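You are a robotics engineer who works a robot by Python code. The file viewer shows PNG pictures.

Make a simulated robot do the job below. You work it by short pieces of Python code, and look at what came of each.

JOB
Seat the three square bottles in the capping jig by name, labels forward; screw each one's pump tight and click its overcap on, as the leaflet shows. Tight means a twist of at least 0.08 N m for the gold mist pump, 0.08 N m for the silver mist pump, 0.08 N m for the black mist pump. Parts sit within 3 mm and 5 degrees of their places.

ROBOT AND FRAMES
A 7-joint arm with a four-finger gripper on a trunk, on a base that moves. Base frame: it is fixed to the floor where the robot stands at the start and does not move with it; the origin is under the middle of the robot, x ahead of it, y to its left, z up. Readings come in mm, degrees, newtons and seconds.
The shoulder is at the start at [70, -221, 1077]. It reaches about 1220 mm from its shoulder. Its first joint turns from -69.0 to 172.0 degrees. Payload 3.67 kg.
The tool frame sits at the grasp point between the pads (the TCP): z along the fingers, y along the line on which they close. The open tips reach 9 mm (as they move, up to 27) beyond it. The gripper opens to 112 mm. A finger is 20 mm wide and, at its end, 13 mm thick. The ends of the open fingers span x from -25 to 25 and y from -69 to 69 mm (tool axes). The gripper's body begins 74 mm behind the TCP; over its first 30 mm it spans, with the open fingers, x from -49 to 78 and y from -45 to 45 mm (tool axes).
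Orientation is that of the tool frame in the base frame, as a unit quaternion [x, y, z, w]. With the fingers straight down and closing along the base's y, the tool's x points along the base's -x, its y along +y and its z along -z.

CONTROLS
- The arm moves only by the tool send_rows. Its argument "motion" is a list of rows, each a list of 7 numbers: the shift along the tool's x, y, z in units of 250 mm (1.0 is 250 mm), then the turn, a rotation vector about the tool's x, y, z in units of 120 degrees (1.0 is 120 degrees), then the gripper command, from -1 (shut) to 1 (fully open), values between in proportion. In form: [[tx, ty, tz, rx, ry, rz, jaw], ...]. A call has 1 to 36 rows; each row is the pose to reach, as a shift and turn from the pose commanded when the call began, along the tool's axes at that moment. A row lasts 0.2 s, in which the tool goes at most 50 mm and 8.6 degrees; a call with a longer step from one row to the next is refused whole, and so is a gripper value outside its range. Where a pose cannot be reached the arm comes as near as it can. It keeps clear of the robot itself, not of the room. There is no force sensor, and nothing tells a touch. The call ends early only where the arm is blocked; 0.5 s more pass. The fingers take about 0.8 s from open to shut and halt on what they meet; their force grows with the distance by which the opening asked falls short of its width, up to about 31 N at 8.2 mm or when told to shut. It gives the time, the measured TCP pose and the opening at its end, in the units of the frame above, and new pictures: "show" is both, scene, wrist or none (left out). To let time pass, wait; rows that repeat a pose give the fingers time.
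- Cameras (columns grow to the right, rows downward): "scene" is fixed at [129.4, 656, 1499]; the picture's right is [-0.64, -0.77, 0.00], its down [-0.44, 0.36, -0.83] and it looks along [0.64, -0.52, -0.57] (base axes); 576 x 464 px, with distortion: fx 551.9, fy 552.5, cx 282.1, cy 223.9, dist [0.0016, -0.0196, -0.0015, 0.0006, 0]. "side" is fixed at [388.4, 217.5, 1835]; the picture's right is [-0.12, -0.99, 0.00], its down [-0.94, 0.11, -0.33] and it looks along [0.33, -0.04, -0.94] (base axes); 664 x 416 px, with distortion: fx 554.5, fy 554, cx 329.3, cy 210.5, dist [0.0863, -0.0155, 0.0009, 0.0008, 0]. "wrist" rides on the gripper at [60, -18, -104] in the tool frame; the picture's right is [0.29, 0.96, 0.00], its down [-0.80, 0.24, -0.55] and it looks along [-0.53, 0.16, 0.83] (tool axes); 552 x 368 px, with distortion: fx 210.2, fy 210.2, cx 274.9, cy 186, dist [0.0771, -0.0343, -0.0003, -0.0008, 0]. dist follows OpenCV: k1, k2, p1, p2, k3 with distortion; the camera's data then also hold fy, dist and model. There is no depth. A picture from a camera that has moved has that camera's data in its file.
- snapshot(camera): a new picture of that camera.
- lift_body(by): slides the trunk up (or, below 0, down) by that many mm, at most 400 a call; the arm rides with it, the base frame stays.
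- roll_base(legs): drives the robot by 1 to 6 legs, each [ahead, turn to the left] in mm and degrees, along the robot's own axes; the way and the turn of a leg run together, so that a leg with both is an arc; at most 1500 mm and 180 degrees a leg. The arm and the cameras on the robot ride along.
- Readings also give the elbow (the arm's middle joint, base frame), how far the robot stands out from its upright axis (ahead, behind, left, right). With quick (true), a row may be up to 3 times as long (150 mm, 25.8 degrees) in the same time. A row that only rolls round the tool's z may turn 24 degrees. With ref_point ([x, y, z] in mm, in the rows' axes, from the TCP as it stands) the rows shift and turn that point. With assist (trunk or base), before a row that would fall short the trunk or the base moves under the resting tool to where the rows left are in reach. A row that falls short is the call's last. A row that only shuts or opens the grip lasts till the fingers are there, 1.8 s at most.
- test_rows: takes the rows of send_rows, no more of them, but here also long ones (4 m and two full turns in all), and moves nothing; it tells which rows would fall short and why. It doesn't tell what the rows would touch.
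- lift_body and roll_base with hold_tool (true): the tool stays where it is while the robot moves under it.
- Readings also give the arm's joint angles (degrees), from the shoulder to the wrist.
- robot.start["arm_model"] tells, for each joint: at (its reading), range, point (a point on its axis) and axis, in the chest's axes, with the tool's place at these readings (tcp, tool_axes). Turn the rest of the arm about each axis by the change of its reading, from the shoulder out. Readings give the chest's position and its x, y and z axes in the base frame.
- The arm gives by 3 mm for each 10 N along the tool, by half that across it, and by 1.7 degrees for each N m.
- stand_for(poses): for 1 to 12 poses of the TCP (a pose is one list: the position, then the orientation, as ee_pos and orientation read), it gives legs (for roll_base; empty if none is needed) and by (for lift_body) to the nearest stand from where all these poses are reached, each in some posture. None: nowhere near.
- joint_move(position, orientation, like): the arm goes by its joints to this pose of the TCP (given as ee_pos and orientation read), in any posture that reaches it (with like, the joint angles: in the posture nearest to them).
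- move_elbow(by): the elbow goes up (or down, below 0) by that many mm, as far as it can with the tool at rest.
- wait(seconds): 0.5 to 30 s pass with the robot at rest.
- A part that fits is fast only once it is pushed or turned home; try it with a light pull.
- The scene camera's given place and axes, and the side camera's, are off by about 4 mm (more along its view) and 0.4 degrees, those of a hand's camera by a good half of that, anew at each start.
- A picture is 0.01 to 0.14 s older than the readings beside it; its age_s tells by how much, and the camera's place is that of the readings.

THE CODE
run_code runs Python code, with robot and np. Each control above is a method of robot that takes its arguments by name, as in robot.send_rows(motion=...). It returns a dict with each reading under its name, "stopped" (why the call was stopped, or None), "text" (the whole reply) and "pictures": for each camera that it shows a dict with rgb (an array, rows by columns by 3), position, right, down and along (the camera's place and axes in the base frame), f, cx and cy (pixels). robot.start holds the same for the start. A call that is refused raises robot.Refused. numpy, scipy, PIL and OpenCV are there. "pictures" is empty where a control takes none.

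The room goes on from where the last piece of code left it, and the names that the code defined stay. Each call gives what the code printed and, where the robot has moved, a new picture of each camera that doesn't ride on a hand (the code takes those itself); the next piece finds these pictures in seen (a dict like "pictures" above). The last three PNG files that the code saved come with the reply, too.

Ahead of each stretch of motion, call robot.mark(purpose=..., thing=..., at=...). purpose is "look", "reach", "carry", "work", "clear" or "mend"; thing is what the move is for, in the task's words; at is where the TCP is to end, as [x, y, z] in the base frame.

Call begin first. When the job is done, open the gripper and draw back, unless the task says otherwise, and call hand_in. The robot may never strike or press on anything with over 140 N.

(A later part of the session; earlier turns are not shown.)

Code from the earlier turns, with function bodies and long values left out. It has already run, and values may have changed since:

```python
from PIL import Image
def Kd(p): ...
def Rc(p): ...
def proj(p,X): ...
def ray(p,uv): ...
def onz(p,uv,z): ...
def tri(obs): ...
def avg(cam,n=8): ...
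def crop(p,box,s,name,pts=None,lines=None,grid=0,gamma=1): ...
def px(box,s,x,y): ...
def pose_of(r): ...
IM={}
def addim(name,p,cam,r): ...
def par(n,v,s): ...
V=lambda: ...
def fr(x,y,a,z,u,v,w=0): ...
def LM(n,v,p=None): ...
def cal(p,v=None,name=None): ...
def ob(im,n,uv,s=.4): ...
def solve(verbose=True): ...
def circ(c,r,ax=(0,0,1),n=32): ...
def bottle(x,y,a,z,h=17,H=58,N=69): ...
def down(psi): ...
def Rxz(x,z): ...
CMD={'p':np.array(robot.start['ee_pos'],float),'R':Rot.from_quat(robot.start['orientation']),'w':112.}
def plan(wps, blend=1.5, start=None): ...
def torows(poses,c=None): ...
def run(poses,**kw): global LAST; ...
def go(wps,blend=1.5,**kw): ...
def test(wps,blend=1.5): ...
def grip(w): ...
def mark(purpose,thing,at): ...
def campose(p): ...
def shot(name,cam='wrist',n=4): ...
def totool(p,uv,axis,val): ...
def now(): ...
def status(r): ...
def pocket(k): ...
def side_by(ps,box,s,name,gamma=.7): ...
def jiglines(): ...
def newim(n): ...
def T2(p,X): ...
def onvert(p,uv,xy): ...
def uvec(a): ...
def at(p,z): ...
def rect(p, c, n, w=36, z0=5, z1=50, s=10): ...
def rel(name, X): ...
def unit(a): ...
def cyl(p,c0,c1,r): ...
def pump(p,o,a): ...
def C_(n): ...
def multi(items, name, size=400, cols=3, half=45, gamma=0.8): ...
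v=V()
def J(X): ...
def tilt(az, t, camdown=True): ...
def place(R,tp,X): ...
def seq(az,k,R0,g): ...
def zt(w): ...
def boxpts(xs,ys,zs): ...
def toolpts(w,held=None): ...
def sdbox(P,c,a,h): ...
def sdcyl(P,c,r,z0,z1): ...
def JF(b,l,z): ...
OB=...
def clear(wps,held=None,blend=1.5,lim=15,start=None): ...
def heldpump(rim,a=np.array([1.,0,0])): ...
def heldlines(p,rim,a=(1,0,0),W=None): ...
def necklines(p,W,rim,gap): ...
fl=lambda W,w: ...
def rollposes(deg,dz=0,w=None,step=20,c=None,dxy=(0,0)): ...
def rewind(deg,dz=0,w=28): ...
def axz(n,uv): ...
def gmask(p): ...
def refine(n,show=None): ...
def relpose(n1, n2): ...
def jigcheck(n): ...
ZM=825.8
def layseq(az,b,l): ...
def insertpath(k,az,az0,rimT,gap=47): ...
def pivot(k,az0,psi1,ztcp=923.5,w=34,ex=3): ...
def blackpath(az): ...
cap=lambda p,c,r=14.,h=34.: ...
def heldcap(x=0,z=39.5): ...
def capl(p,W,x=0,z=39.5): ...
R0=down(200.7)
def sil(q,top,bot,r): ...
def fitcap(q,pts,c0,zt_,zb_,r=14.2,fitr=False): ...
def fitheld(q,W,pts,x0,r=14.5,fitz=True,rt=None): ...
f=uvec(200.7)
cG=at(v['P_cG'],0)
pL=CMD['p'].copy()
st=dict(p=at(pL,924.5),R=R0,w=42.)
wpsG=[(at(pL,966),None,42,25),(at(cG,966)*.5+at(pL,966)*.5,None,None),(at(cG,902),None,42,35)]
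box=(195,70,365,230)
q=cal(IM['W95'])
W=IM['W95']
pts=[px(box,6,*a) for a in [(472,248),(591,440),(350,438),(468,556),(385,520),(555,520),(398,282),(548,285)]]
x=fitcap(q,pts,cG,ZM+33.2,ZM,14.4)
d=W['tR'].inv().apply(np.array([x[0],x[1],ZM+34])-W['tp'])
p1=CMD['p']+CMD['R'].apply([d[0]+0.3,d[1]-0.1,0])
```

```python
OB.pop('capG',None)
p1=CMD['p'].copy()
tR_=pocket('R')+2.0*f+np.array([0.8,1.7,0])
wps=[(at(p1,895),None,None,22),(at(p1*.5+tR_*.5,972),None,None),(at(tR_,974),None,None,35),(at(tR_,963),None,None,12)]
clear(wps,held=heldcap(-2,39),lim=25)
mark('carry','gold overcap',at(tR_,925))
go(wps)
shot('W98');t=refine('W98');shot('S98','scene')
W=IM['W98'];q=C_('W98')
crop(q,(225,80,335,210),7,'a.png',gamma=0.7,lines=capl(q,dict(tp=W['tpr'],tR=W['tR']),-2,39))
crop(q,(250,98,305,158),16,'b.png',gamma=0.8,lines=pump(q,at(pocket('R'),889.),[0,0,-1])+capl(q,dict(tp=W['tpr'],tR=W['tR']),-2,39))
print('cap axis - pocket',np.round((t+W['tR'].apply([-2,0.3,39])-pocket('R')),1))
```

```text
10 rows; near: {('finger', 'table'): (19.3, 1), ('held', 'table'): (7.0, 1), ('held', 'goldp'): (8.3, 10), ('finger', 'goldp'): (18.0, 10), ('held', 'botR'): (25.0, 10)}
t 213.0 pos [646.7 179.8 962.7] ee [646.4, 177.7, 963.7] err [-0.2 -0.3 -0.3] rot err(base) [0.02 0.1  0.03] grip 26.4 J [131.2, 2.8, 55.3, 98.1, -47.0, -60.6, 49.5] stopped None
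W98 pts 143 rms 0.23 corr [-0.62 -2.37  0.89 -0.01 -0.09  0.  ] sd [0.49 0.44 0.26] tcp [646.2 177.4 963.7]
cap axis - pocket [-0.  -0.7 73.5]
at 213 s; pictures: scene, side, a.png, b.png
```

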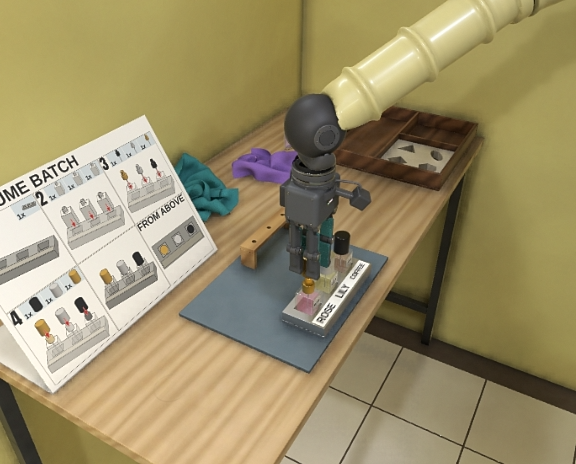

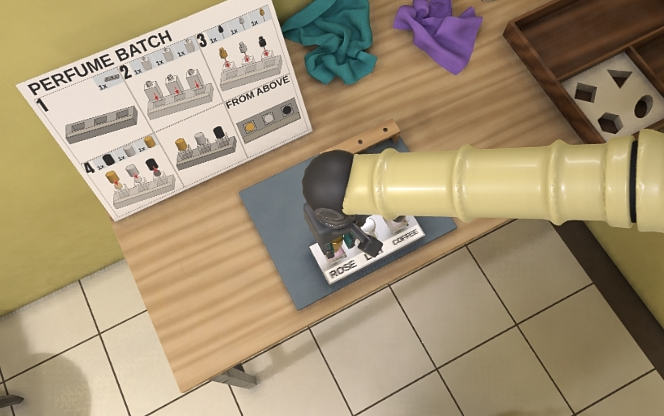

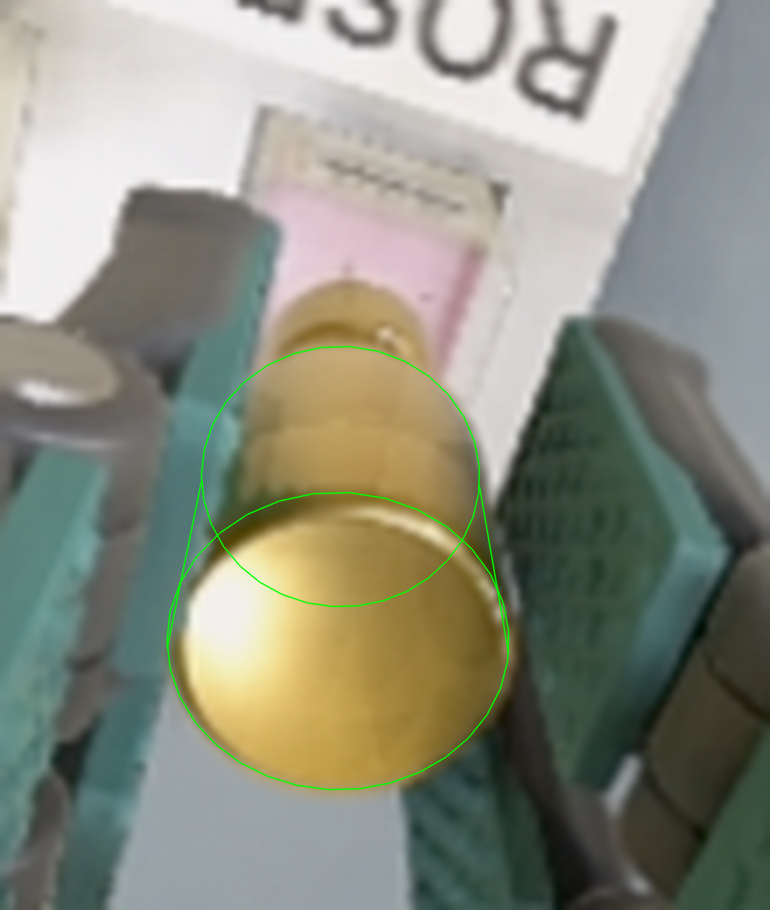

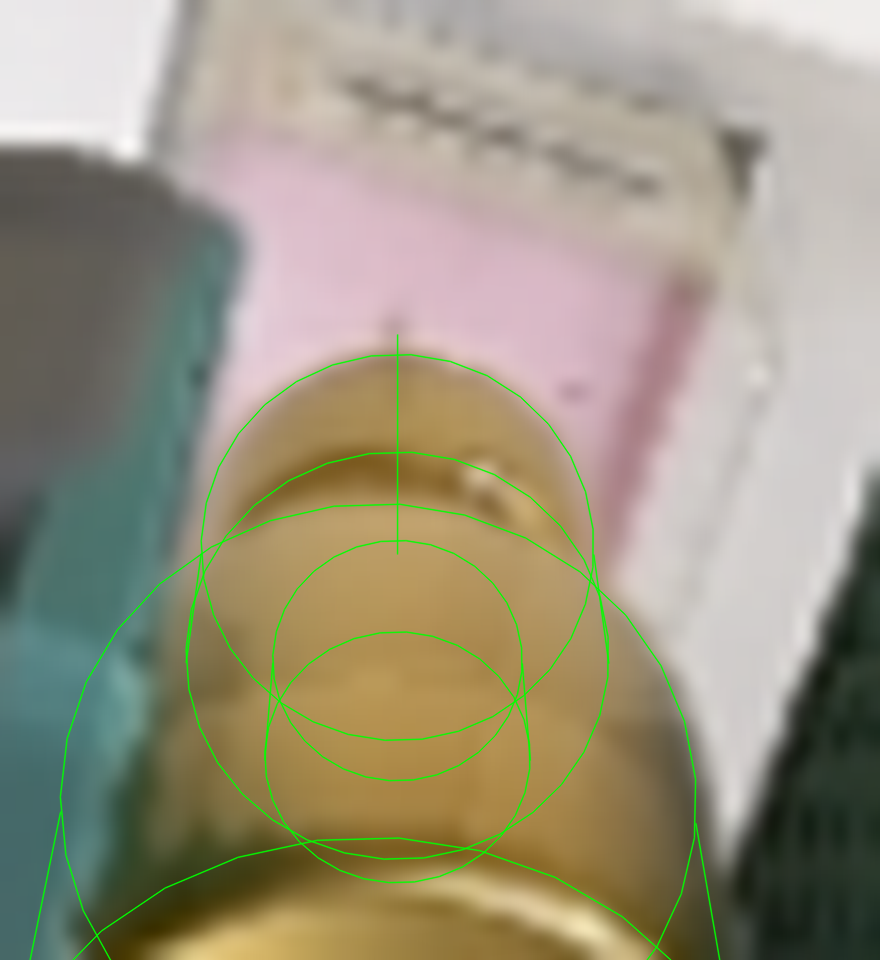

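```python
p0=CMD['p']+np.array([0.8,0.5,0])
go([(at(p0,960),None,None,6),(at(p0,947),None,None,6)],blend=1)
shot('W99');t=refine('W99');W=IM['W99']
print('cap axis - pocket',np.round((t+W['tR'].apply([-2,0.3,39])-pocket('R')),1))
side_by([cal(IM['W98']),cal(IM['W99'])],(225,80,335,210),6,'a.png',gamma=0.8)
```

```text
t 214.2 pos [646.3 180.9 947. ] ee [647.5, 180.9, 947.1] err [-1.4  0.3  0. ] rot err(base) [-0.06 -0.07 -0.18] grip 26.4 J [130.5, 2.1, 54.4, 98.3, -47.4, -59.1, 49.8] stopped None
W99 pts 125 rms 0.18 corr [-0.24 -1.1  -0.13 -0.01 -0.1   0.18] sd [0.46 0.4  0.26] tcp [646.1 179.9 947. ]
cap axis - pocket [-0.1  1.8 56.8]
at 214 s; pictures: scene, side, a.png
```

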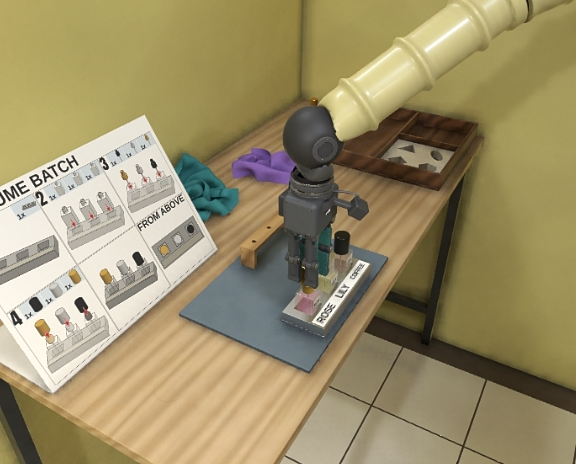

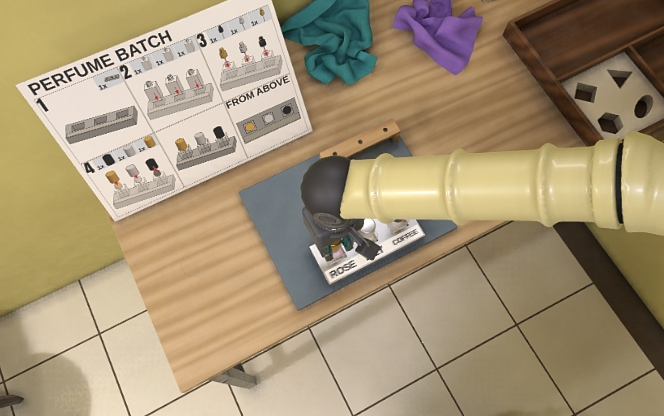

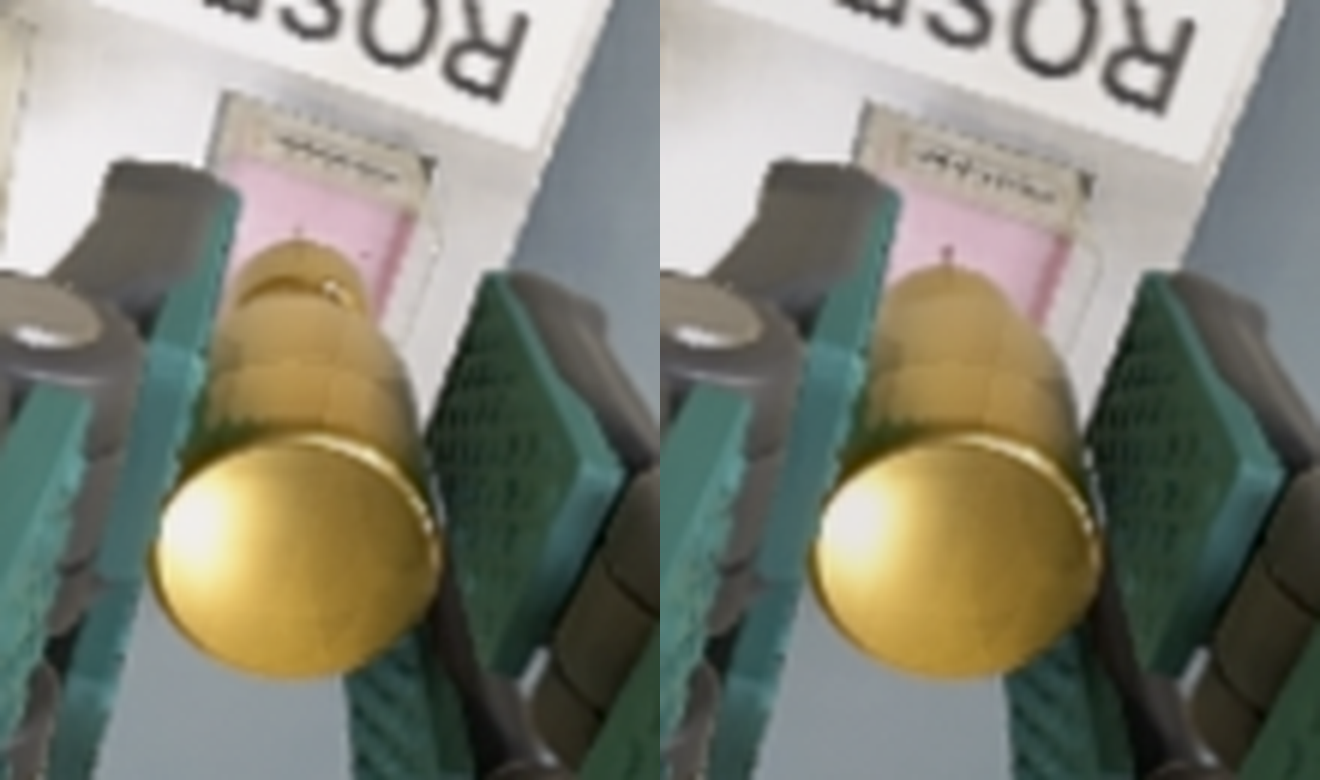

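```python
p0=CMD['p']+np.array([0.1,-1.7,0])
go([(at(p0,945.3),None,None,3)],blend=1)
shot('W100');t=refine('W100');W=IM['W100']
print('cap axis - pocket',np.round((t+W['tR'].apply([-2,0.3,39])-pocket('R')),1))
side_by([cal(IM['W99']),cal(IM['W100'])],(225,80,335,210),6,'a.png',gamma=0.8)
```

```text
t 215.0 pos [647.  179.  944.3] ee [647.2, 179.0, 946.3] err [-0.8  0.1 -1. ] rot err(base) [-0.09 -0.05  0.  ] grip 26.4 J [130.5, 2.2, 54.2, 98.5, -47.5, -58.9, 49.7] stopped None
W100 pts 125 rms 0.17 corr [-0.65 -1.01  1.21 -0.03 -0.1   0.02] sd [0.48 0.43 0.27] tcp [646.5 177.9 945.6]
cap axis - pocket [ 0.4 -0.2 55.4]
at 215 s; pictures: scene, side, a.png
```

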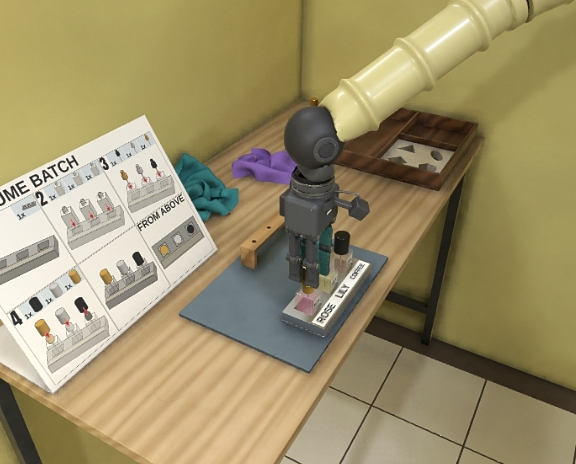

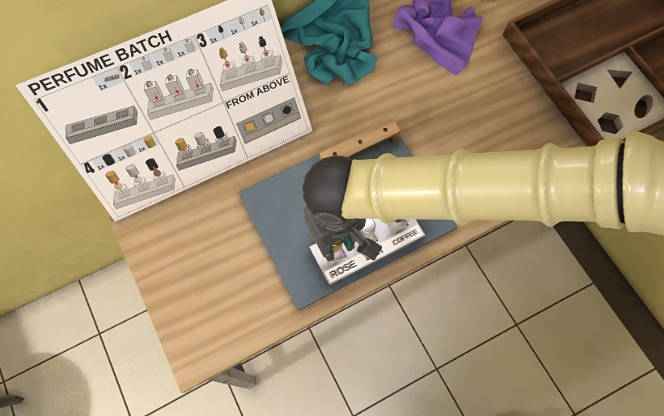

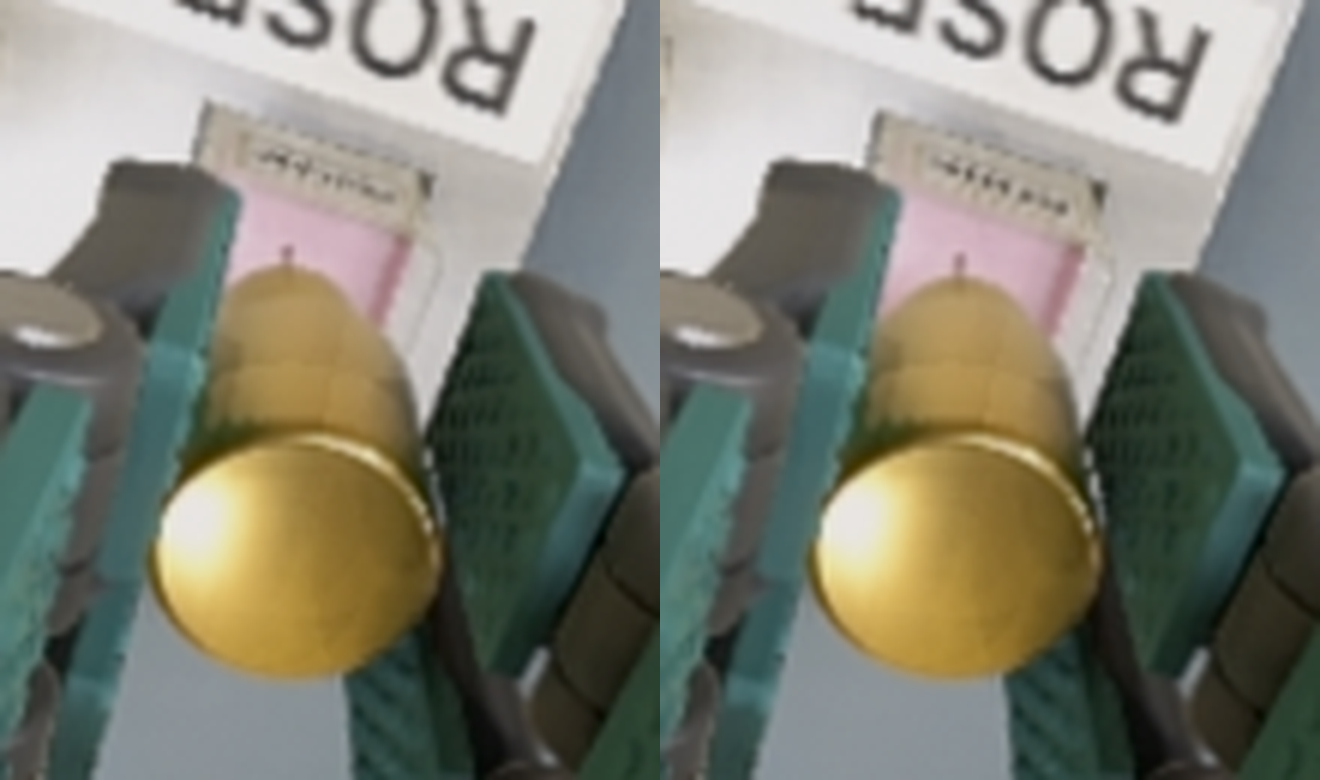

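```python
p0=CMD['p'].copy()
mark('work','gold overcap',at(p0,917.5))
go([(at(p0,931),None,None,4),(at(p0,917.5),None,None,2.8)],blend=1)
shot('W101');t=refine('W101');W=IM['W101'];shot('S101','scene')
side_by([cal(IM['W100']),cal(IM['W101'])],(225,80,335,210),6,'a.png',gamma=0.8)
crop(cal(IM['S101']),(275,245,350,335),9,'c.png',gamma=0.8)
```

```text
t 217.2 pos [648.7 178.9 926.2] ee [645.4, 178.4, 924.9] err [0.9 0.  8.7] rot err(base) [ 0.07 -0.27 -0.07] grip 26.4 J [129.3, 1.5, 53.3, 98.8, -48.8, -57.1, 50.6] stopped None
W101 pts 88 rms 0.18 corr [-2.23 -1.14 -1.01 -0.02 -0.05  0.1 ] sd [0.35 0.38 0.23] tcp [646.4 177.8 925.2]
at 217 s; pictures: scene, side, a.png, c.png
```

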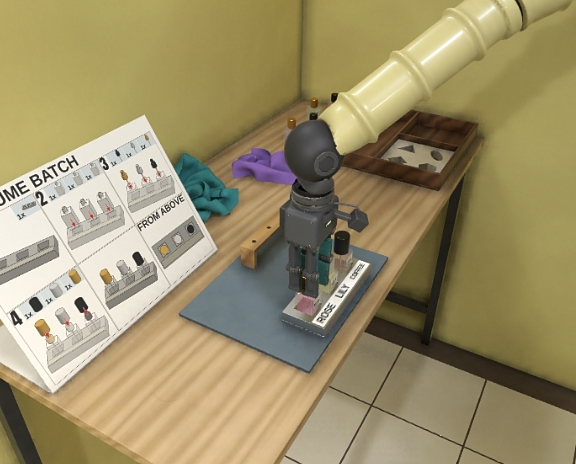

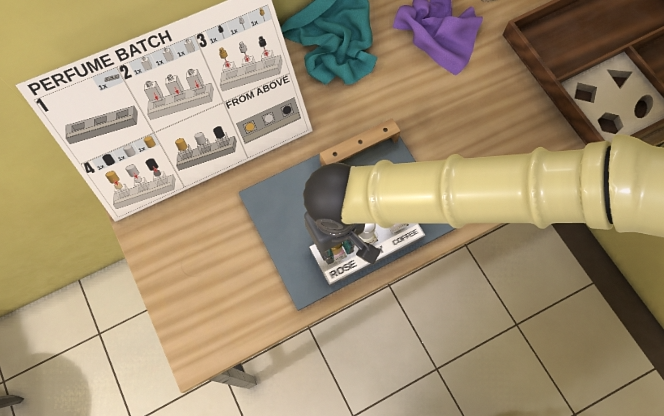

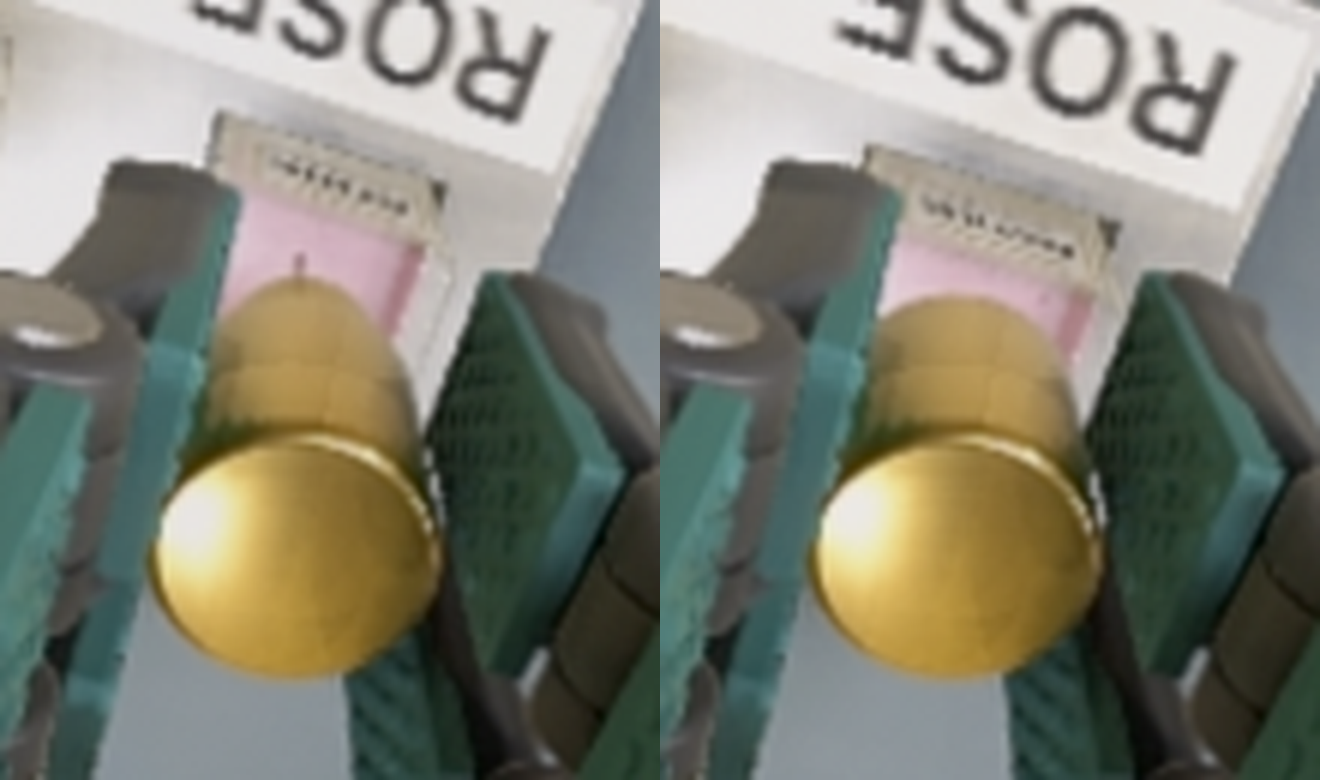

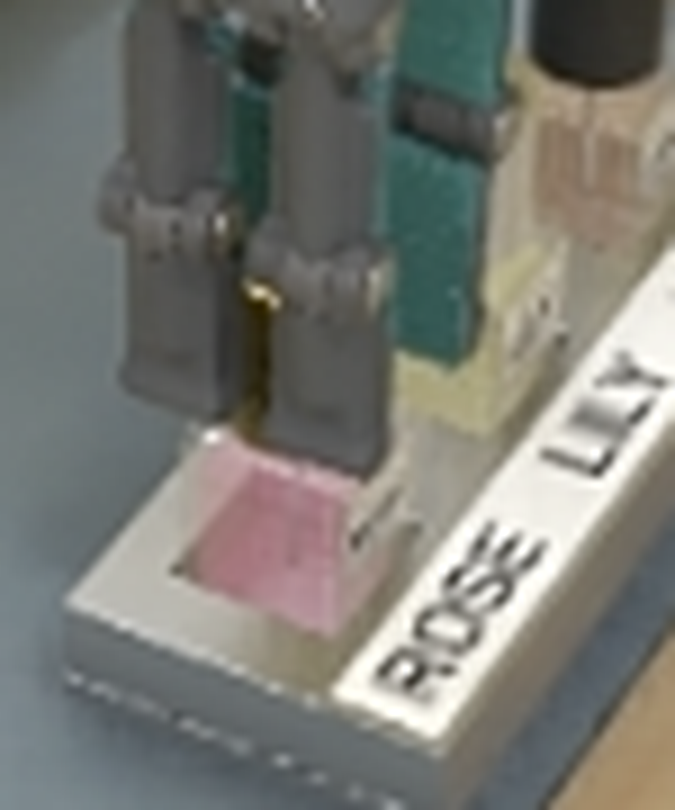

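```python
p0=CMD['p'].copy()
mark('work','gold overcap',at(p0,931.5))
go([(at(p0,931.5),None,None,5.)],blend=1)
shot('W102');refine('W102');shot('S102','scene')
side_by([cal(IM['W101']),cal(IM['W102'])],(240,90,315,155),10,'a.png',gamma=0.9)
side_by([cal(IM['S101']),cal(IM['S102'])],(285,275,335,325),14,'b.png',gamma=0.9)
```

```text
t 218.3 pos [646.5 180.1 930.5] ee [646.3, 179.7, 932.1] err [-1.3  1.2 -1. ] rot err(base) [-0.01  0.01  0.06] grip 26.4 J [129.8, 1.7, 53.5, 98.8, -48.1, -57.7, 50.2] stopped None
W102 pts 111 rms 0.15 corr [ 0.15 -2.36  2.54 -0.05  0.04 -0.12] sd [0.33 0.48 0.26] tcp [646.6 177.5 933. ]
at 218 s; pictures: scene, side, a.png, b.png
```

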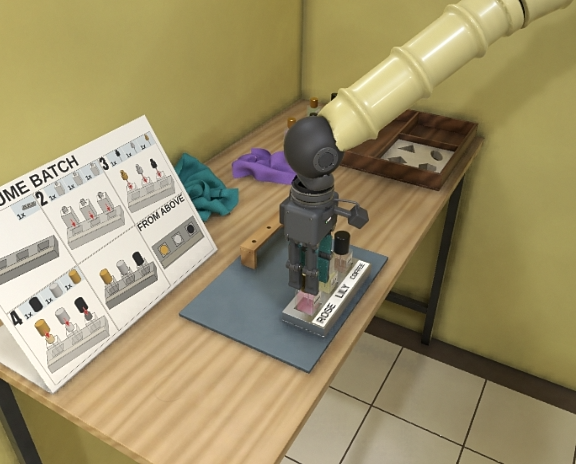

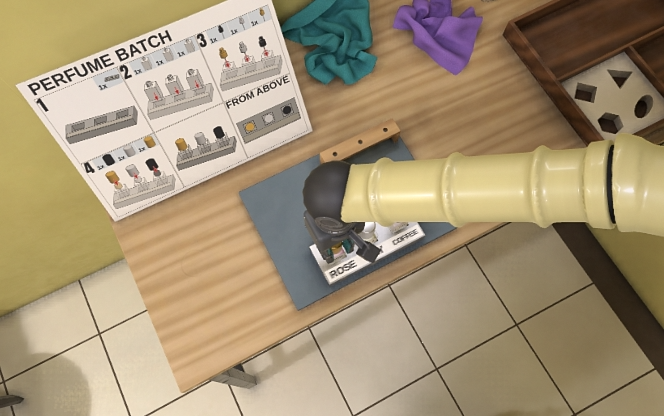

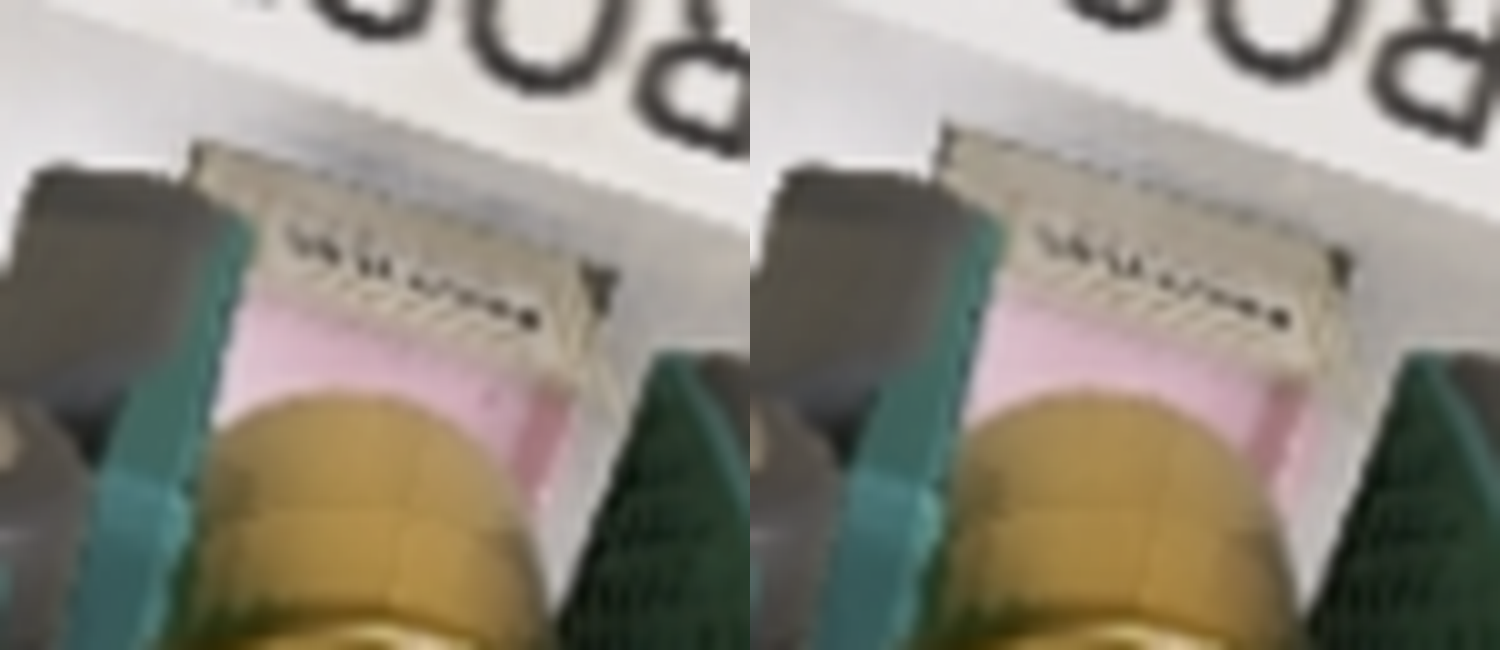

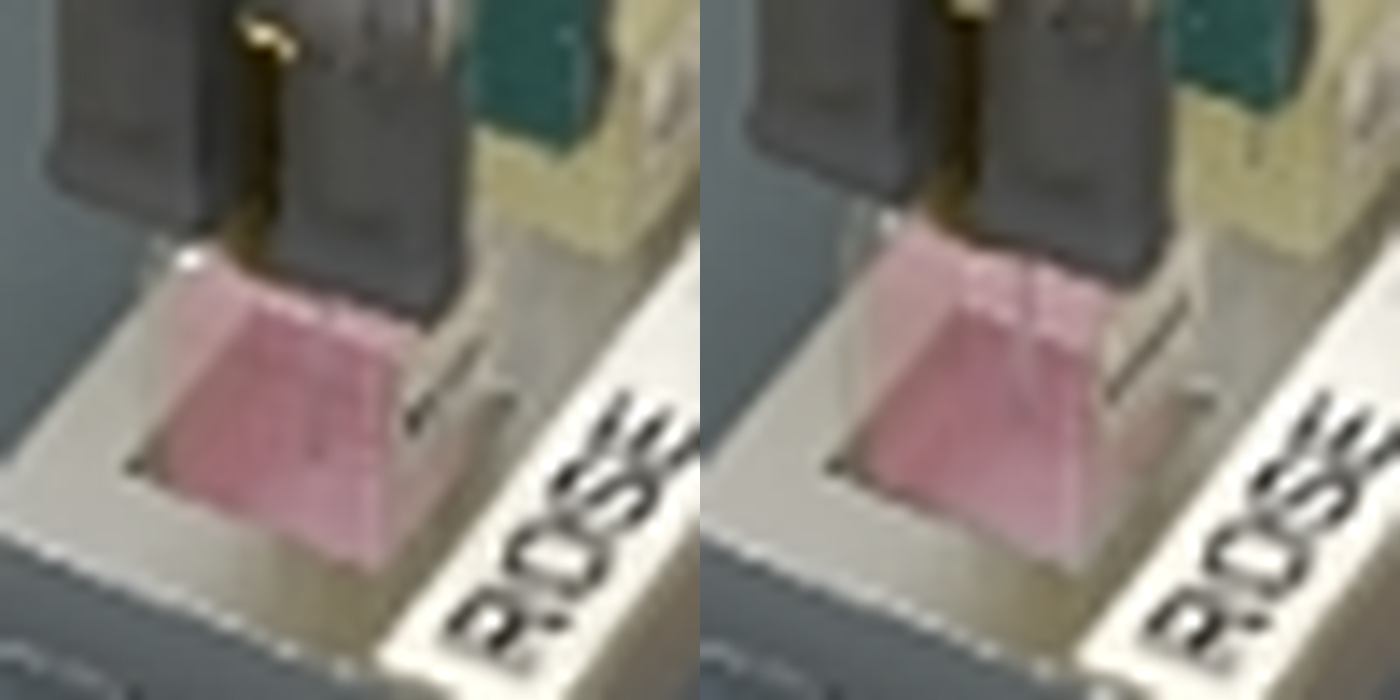

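```python
OB['goldp']=lambda P:sdcyl(P,pocket('R'),14.5,886,922)
pR=CMD['p'].copy()
pE=JF(-115,-15,1030)
wpsE=[(at(pR,968),None,44,25),(at(pR*.7+pE*.3,1005),None,80),(pE,None,112)]
clear(wpsE,start=dict(p=at(pR,923.5),R=R0,w=42.),lim=30)
print(pE);test([(w[0],None,None) for w in wpsE])
mark('work','gold overcap',at(pR,923.5))
go([(at(pR,923.5),None,None,4)],blend=1)
mark('clear','gold overcap',pE)
grip(42)
go(wpsE)
shot('W103');shot('S103','scene');shot('D103','side')
q=cal(IM['S103'])
L=[]
for k in 'RLC': L+=cyl(q,at(pocket(k),920.2),at(pocket(k),886.2),14.4)
crop(q,(275,220,380,345),8,'a.png',gamma=.8,lines=L)
crop(cal(IM['D103']),(300,190,440,295),7,'b.png',gamma=.8)
crop(cal(IM['W103']),(180,100,400,260),5,'c.png',gamma=.8)
```

```text
8 rows; near: {('finger', 'botR'): (14.7, 1), ('finger', 'botL'): (22.6, 1), ('finger', 'silverp'): (16.2, 1), ('finger', 'goldp'): (7.1, 1)}
[ 568.71625941   63.5329687  1030.        ]
7 rows
every row is in reach
t 219.2 pos [646.9 178.9 924.4] ee [647.4, 179.5, 925.2] err [-0.9 -0.   0.9] rot err(base) [-0.1  -0.16 -0.1 ] grip 26.4 J [129.2, 1.6, 53.5, 98.9, -48.9, -57.4, 50.7] stopped None
t 219.9 pos [647.5 178.9 922.2] ee [648.1, 179.2, 923.1] err [-0.3  0.  -1.3] rot err(base) [ 0.08 -0.07 -0.08] grip 42.3 J [129.1, 1.6, 53.4, 98.9, -49.0, -57.2, 50.7] stopped None
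t 222.0 pos [ 568.1   63.  1030.2] ee [567.0, 64.3, 1031.4] err [-0.6 -0.6  0.2] rot err(base) [ 0.08 -0.42 -0.03] grip 111.9 J [141.9, 16.2, 55.1, 115.0, -46.5, -61.3, 50.6] stopped None
at 222 s; pictures: scene, side, a.png, b.png, c.png
```

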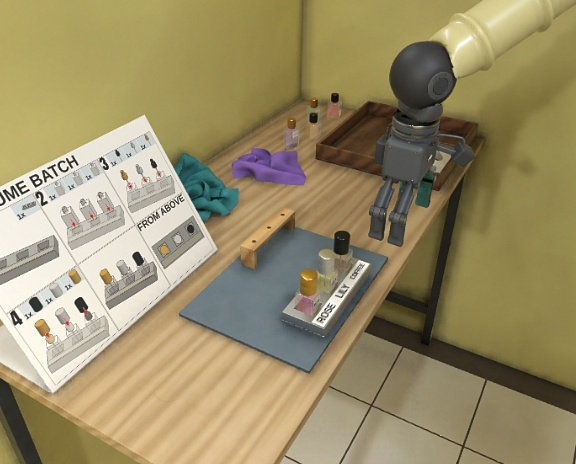

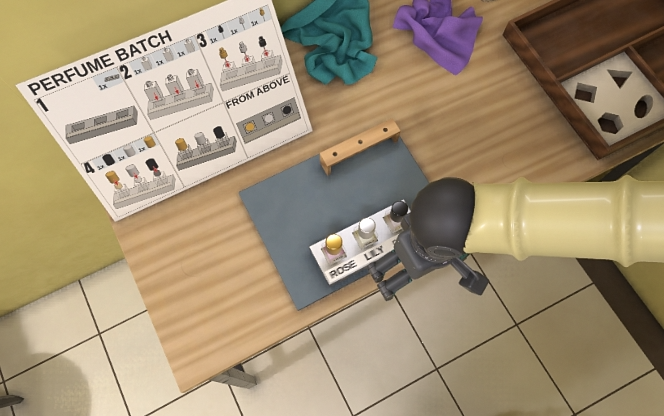

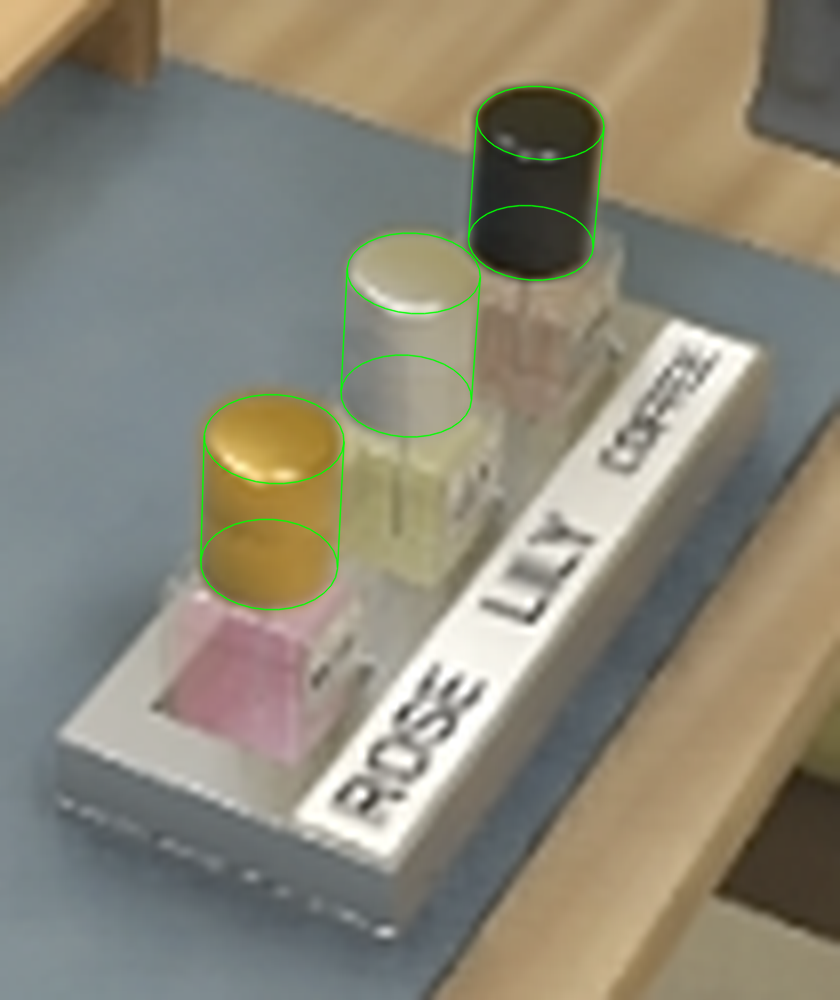

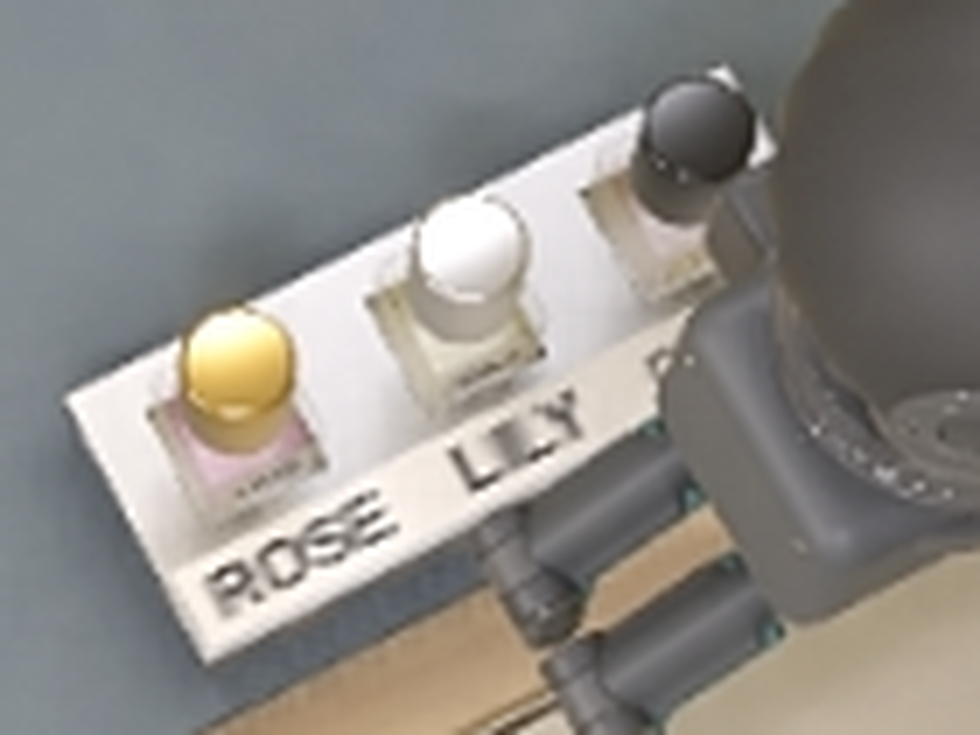

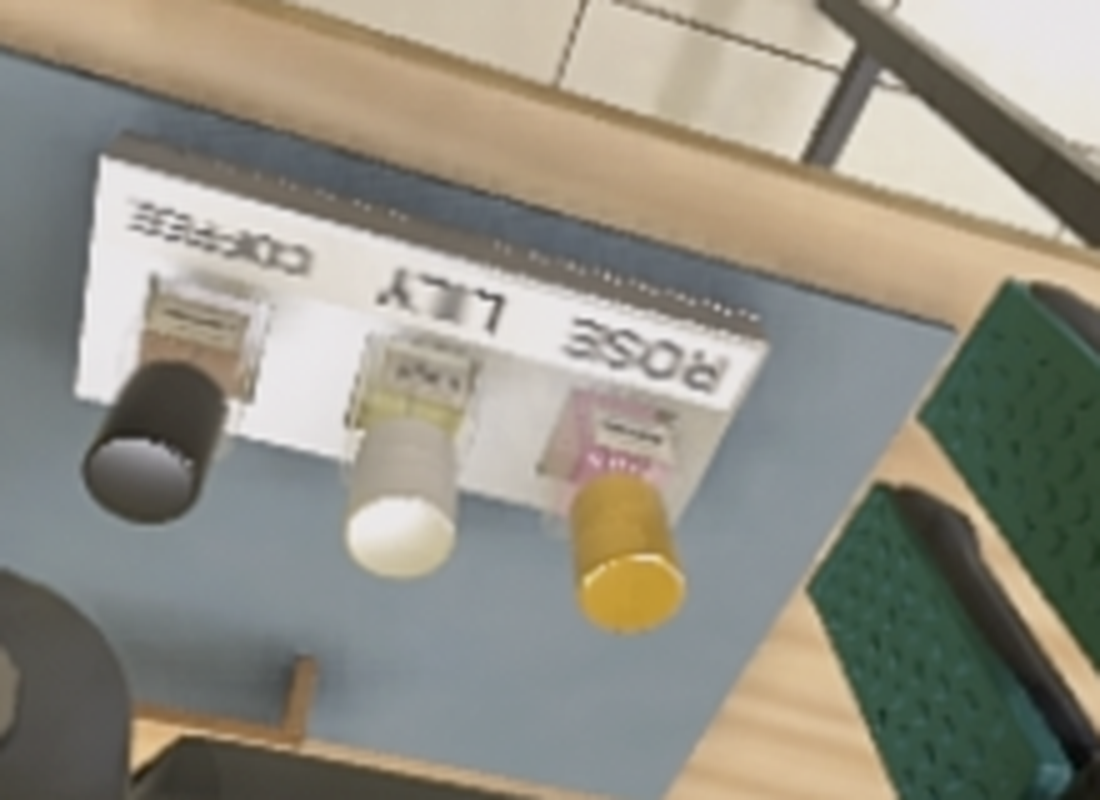

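```python
try: jigcheck('S103')
except Exception as e: print(e)
s0=robot.start['pictures']
a=np.hstack([s0['scene']['rgb'],IM['S103']['rgb']]);b=np.hstack([s0['side']['rgb'],IM['D103']['rgb']])
Wd=max(a.shape[1],b.shape[1]);pad=lambda x:np.pad(x,((0,0),(0,Wd-x.shape[1]),(0,0)))
Image.fromarray(np.vstack([pad(a),pad(b)])).save('a.png')
crop(cal(IM['D103']),(10,0,320,225),4,'b.png',gamma=1.2)
# label text direction against the jig's front edge, from the pictures taken over each bottle
for n,box,s,A,B,k in [('W87',(235,85,320,160),6,(712-510,158),(862-510,210),'C'),('W94',(240,100,315,165),10,(1005-750,297),(1228-750,372),'L'),('W102',(240,90,315,155),10,(1040-750,238),(1285-750,320),'R')]:
    q=C_(n);a_,b_=J(onz(q,px(box,s,*A),875)),J(onz(q,px(box,s,*B),875));d=b_-a_
    print(k,'label line vs jig front: %.1f deg'%np.degrees(np.arctan2(d[0],d[1])))
q=cal(IM['W103'])
L=[]
for k in 'RLC':
    L+=cyl(q,at(pocket(k),920.2),at(pocket(k),886.2),14.4)
    j=J(pocket(k));L.append(np.array([JF(j[0]+sa*17.3,j[1]+sb*17.3,885) for sa,sb in((-1,-1),(-1,1),(1,1),(1,-1),(-1,-1))]))
crop(q,(190,125,340,235),8,'c.png',gamma=1,lines=L)
```

```text
jig shift px [[-0.009999999776482582, 0.09000000357627869], [0.10000000149011612, -0.019999999552965164], [0.8600000143051147, 0.3199999928474426], [-0.07000000029802322, 0.14000000059604645], [-0.25999999046325684, 0.3799999952316284], [0.019999999552965164, 0.10000000149011612]]
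C label line vs jig front: 1.5 deg
L label line vs jig front: 1.9 deg
R label line vs jig front: 1.2 deg
at 222 s; pictures: a.png, b.png, c.png
```

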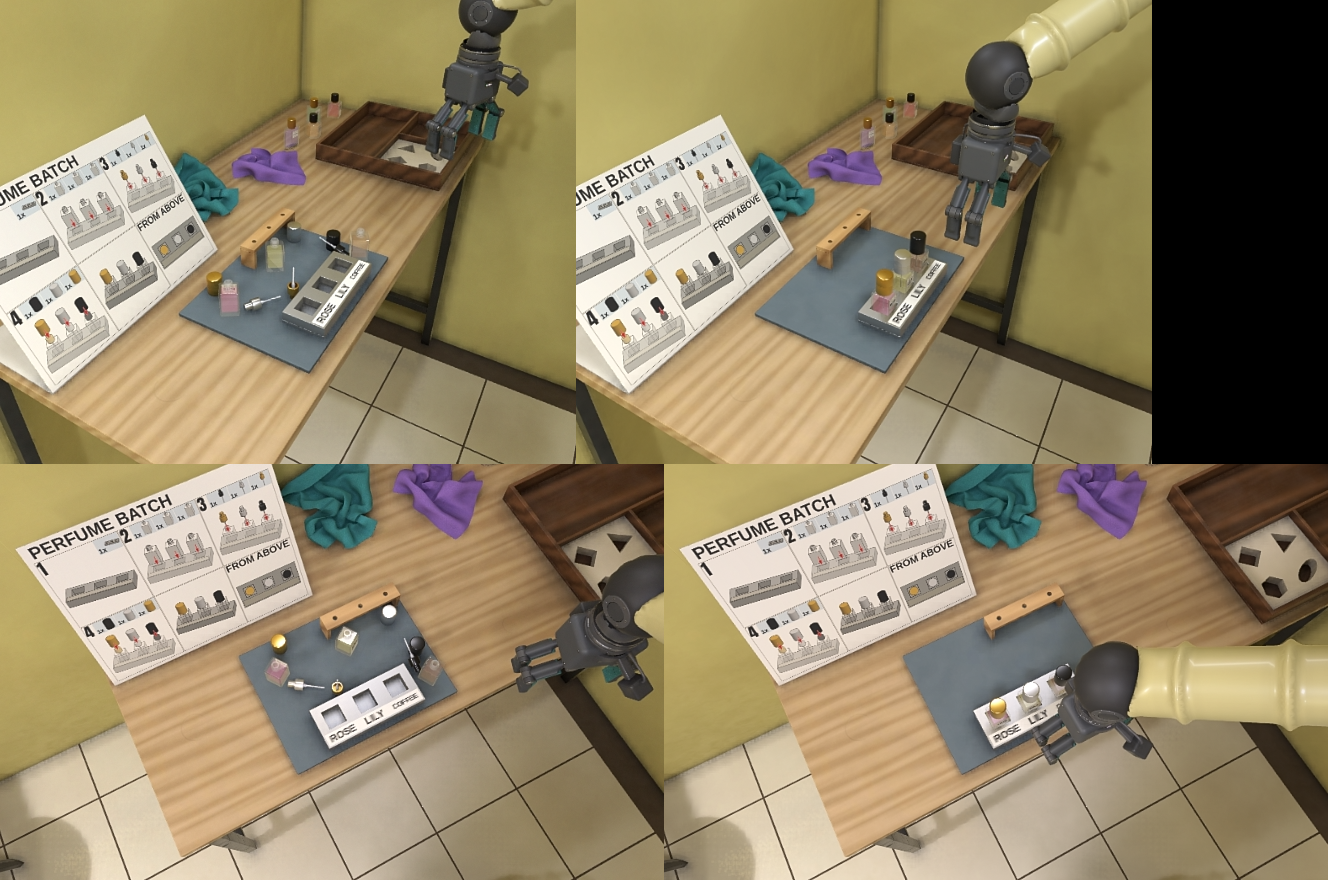

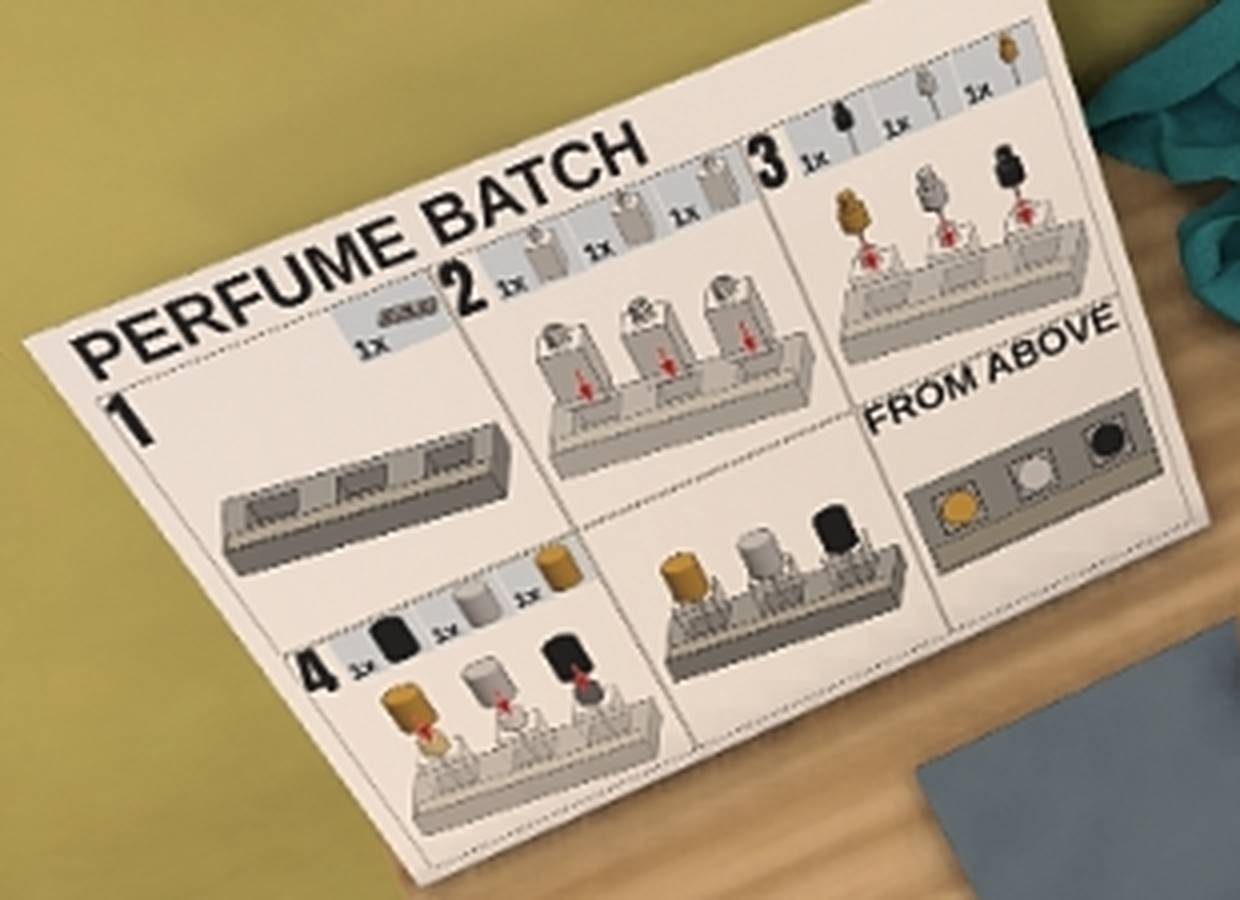

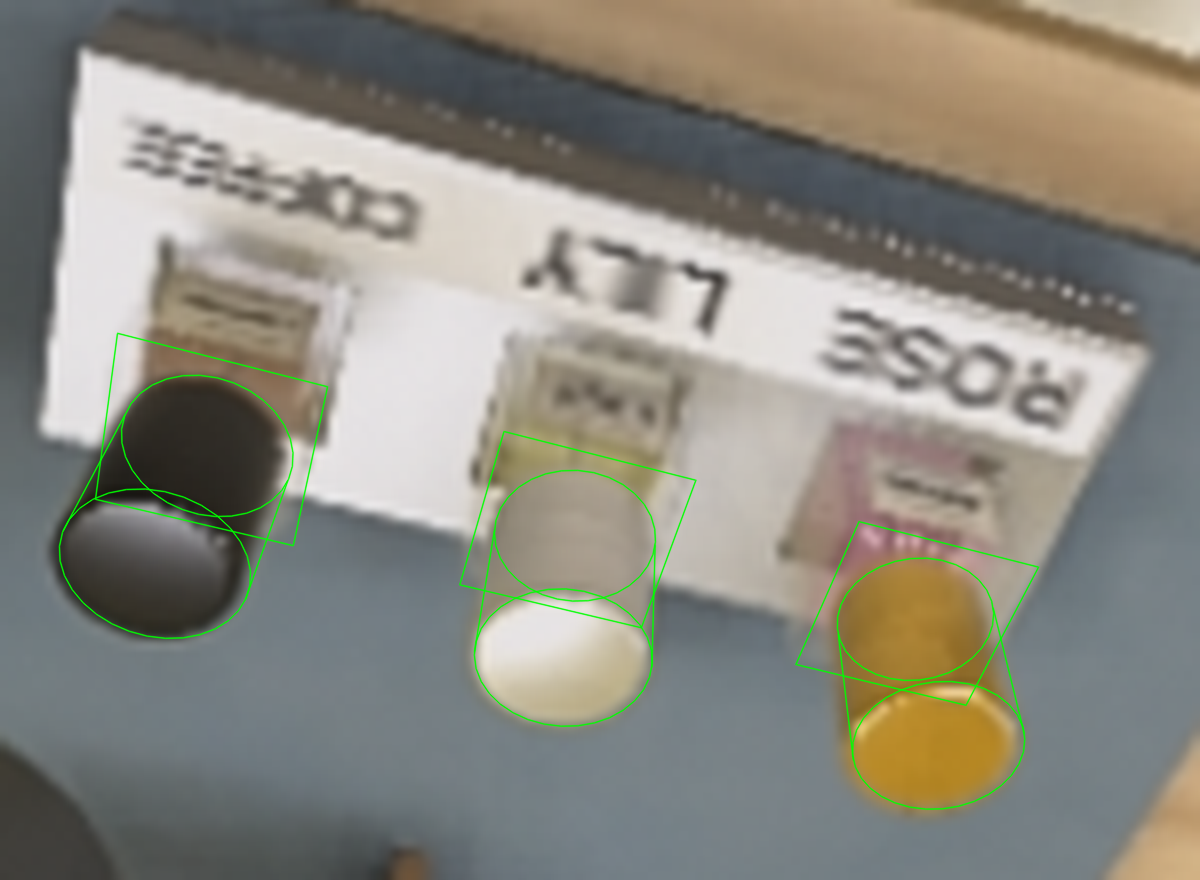

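Request:
hand_in()

```text
Handed in.
```

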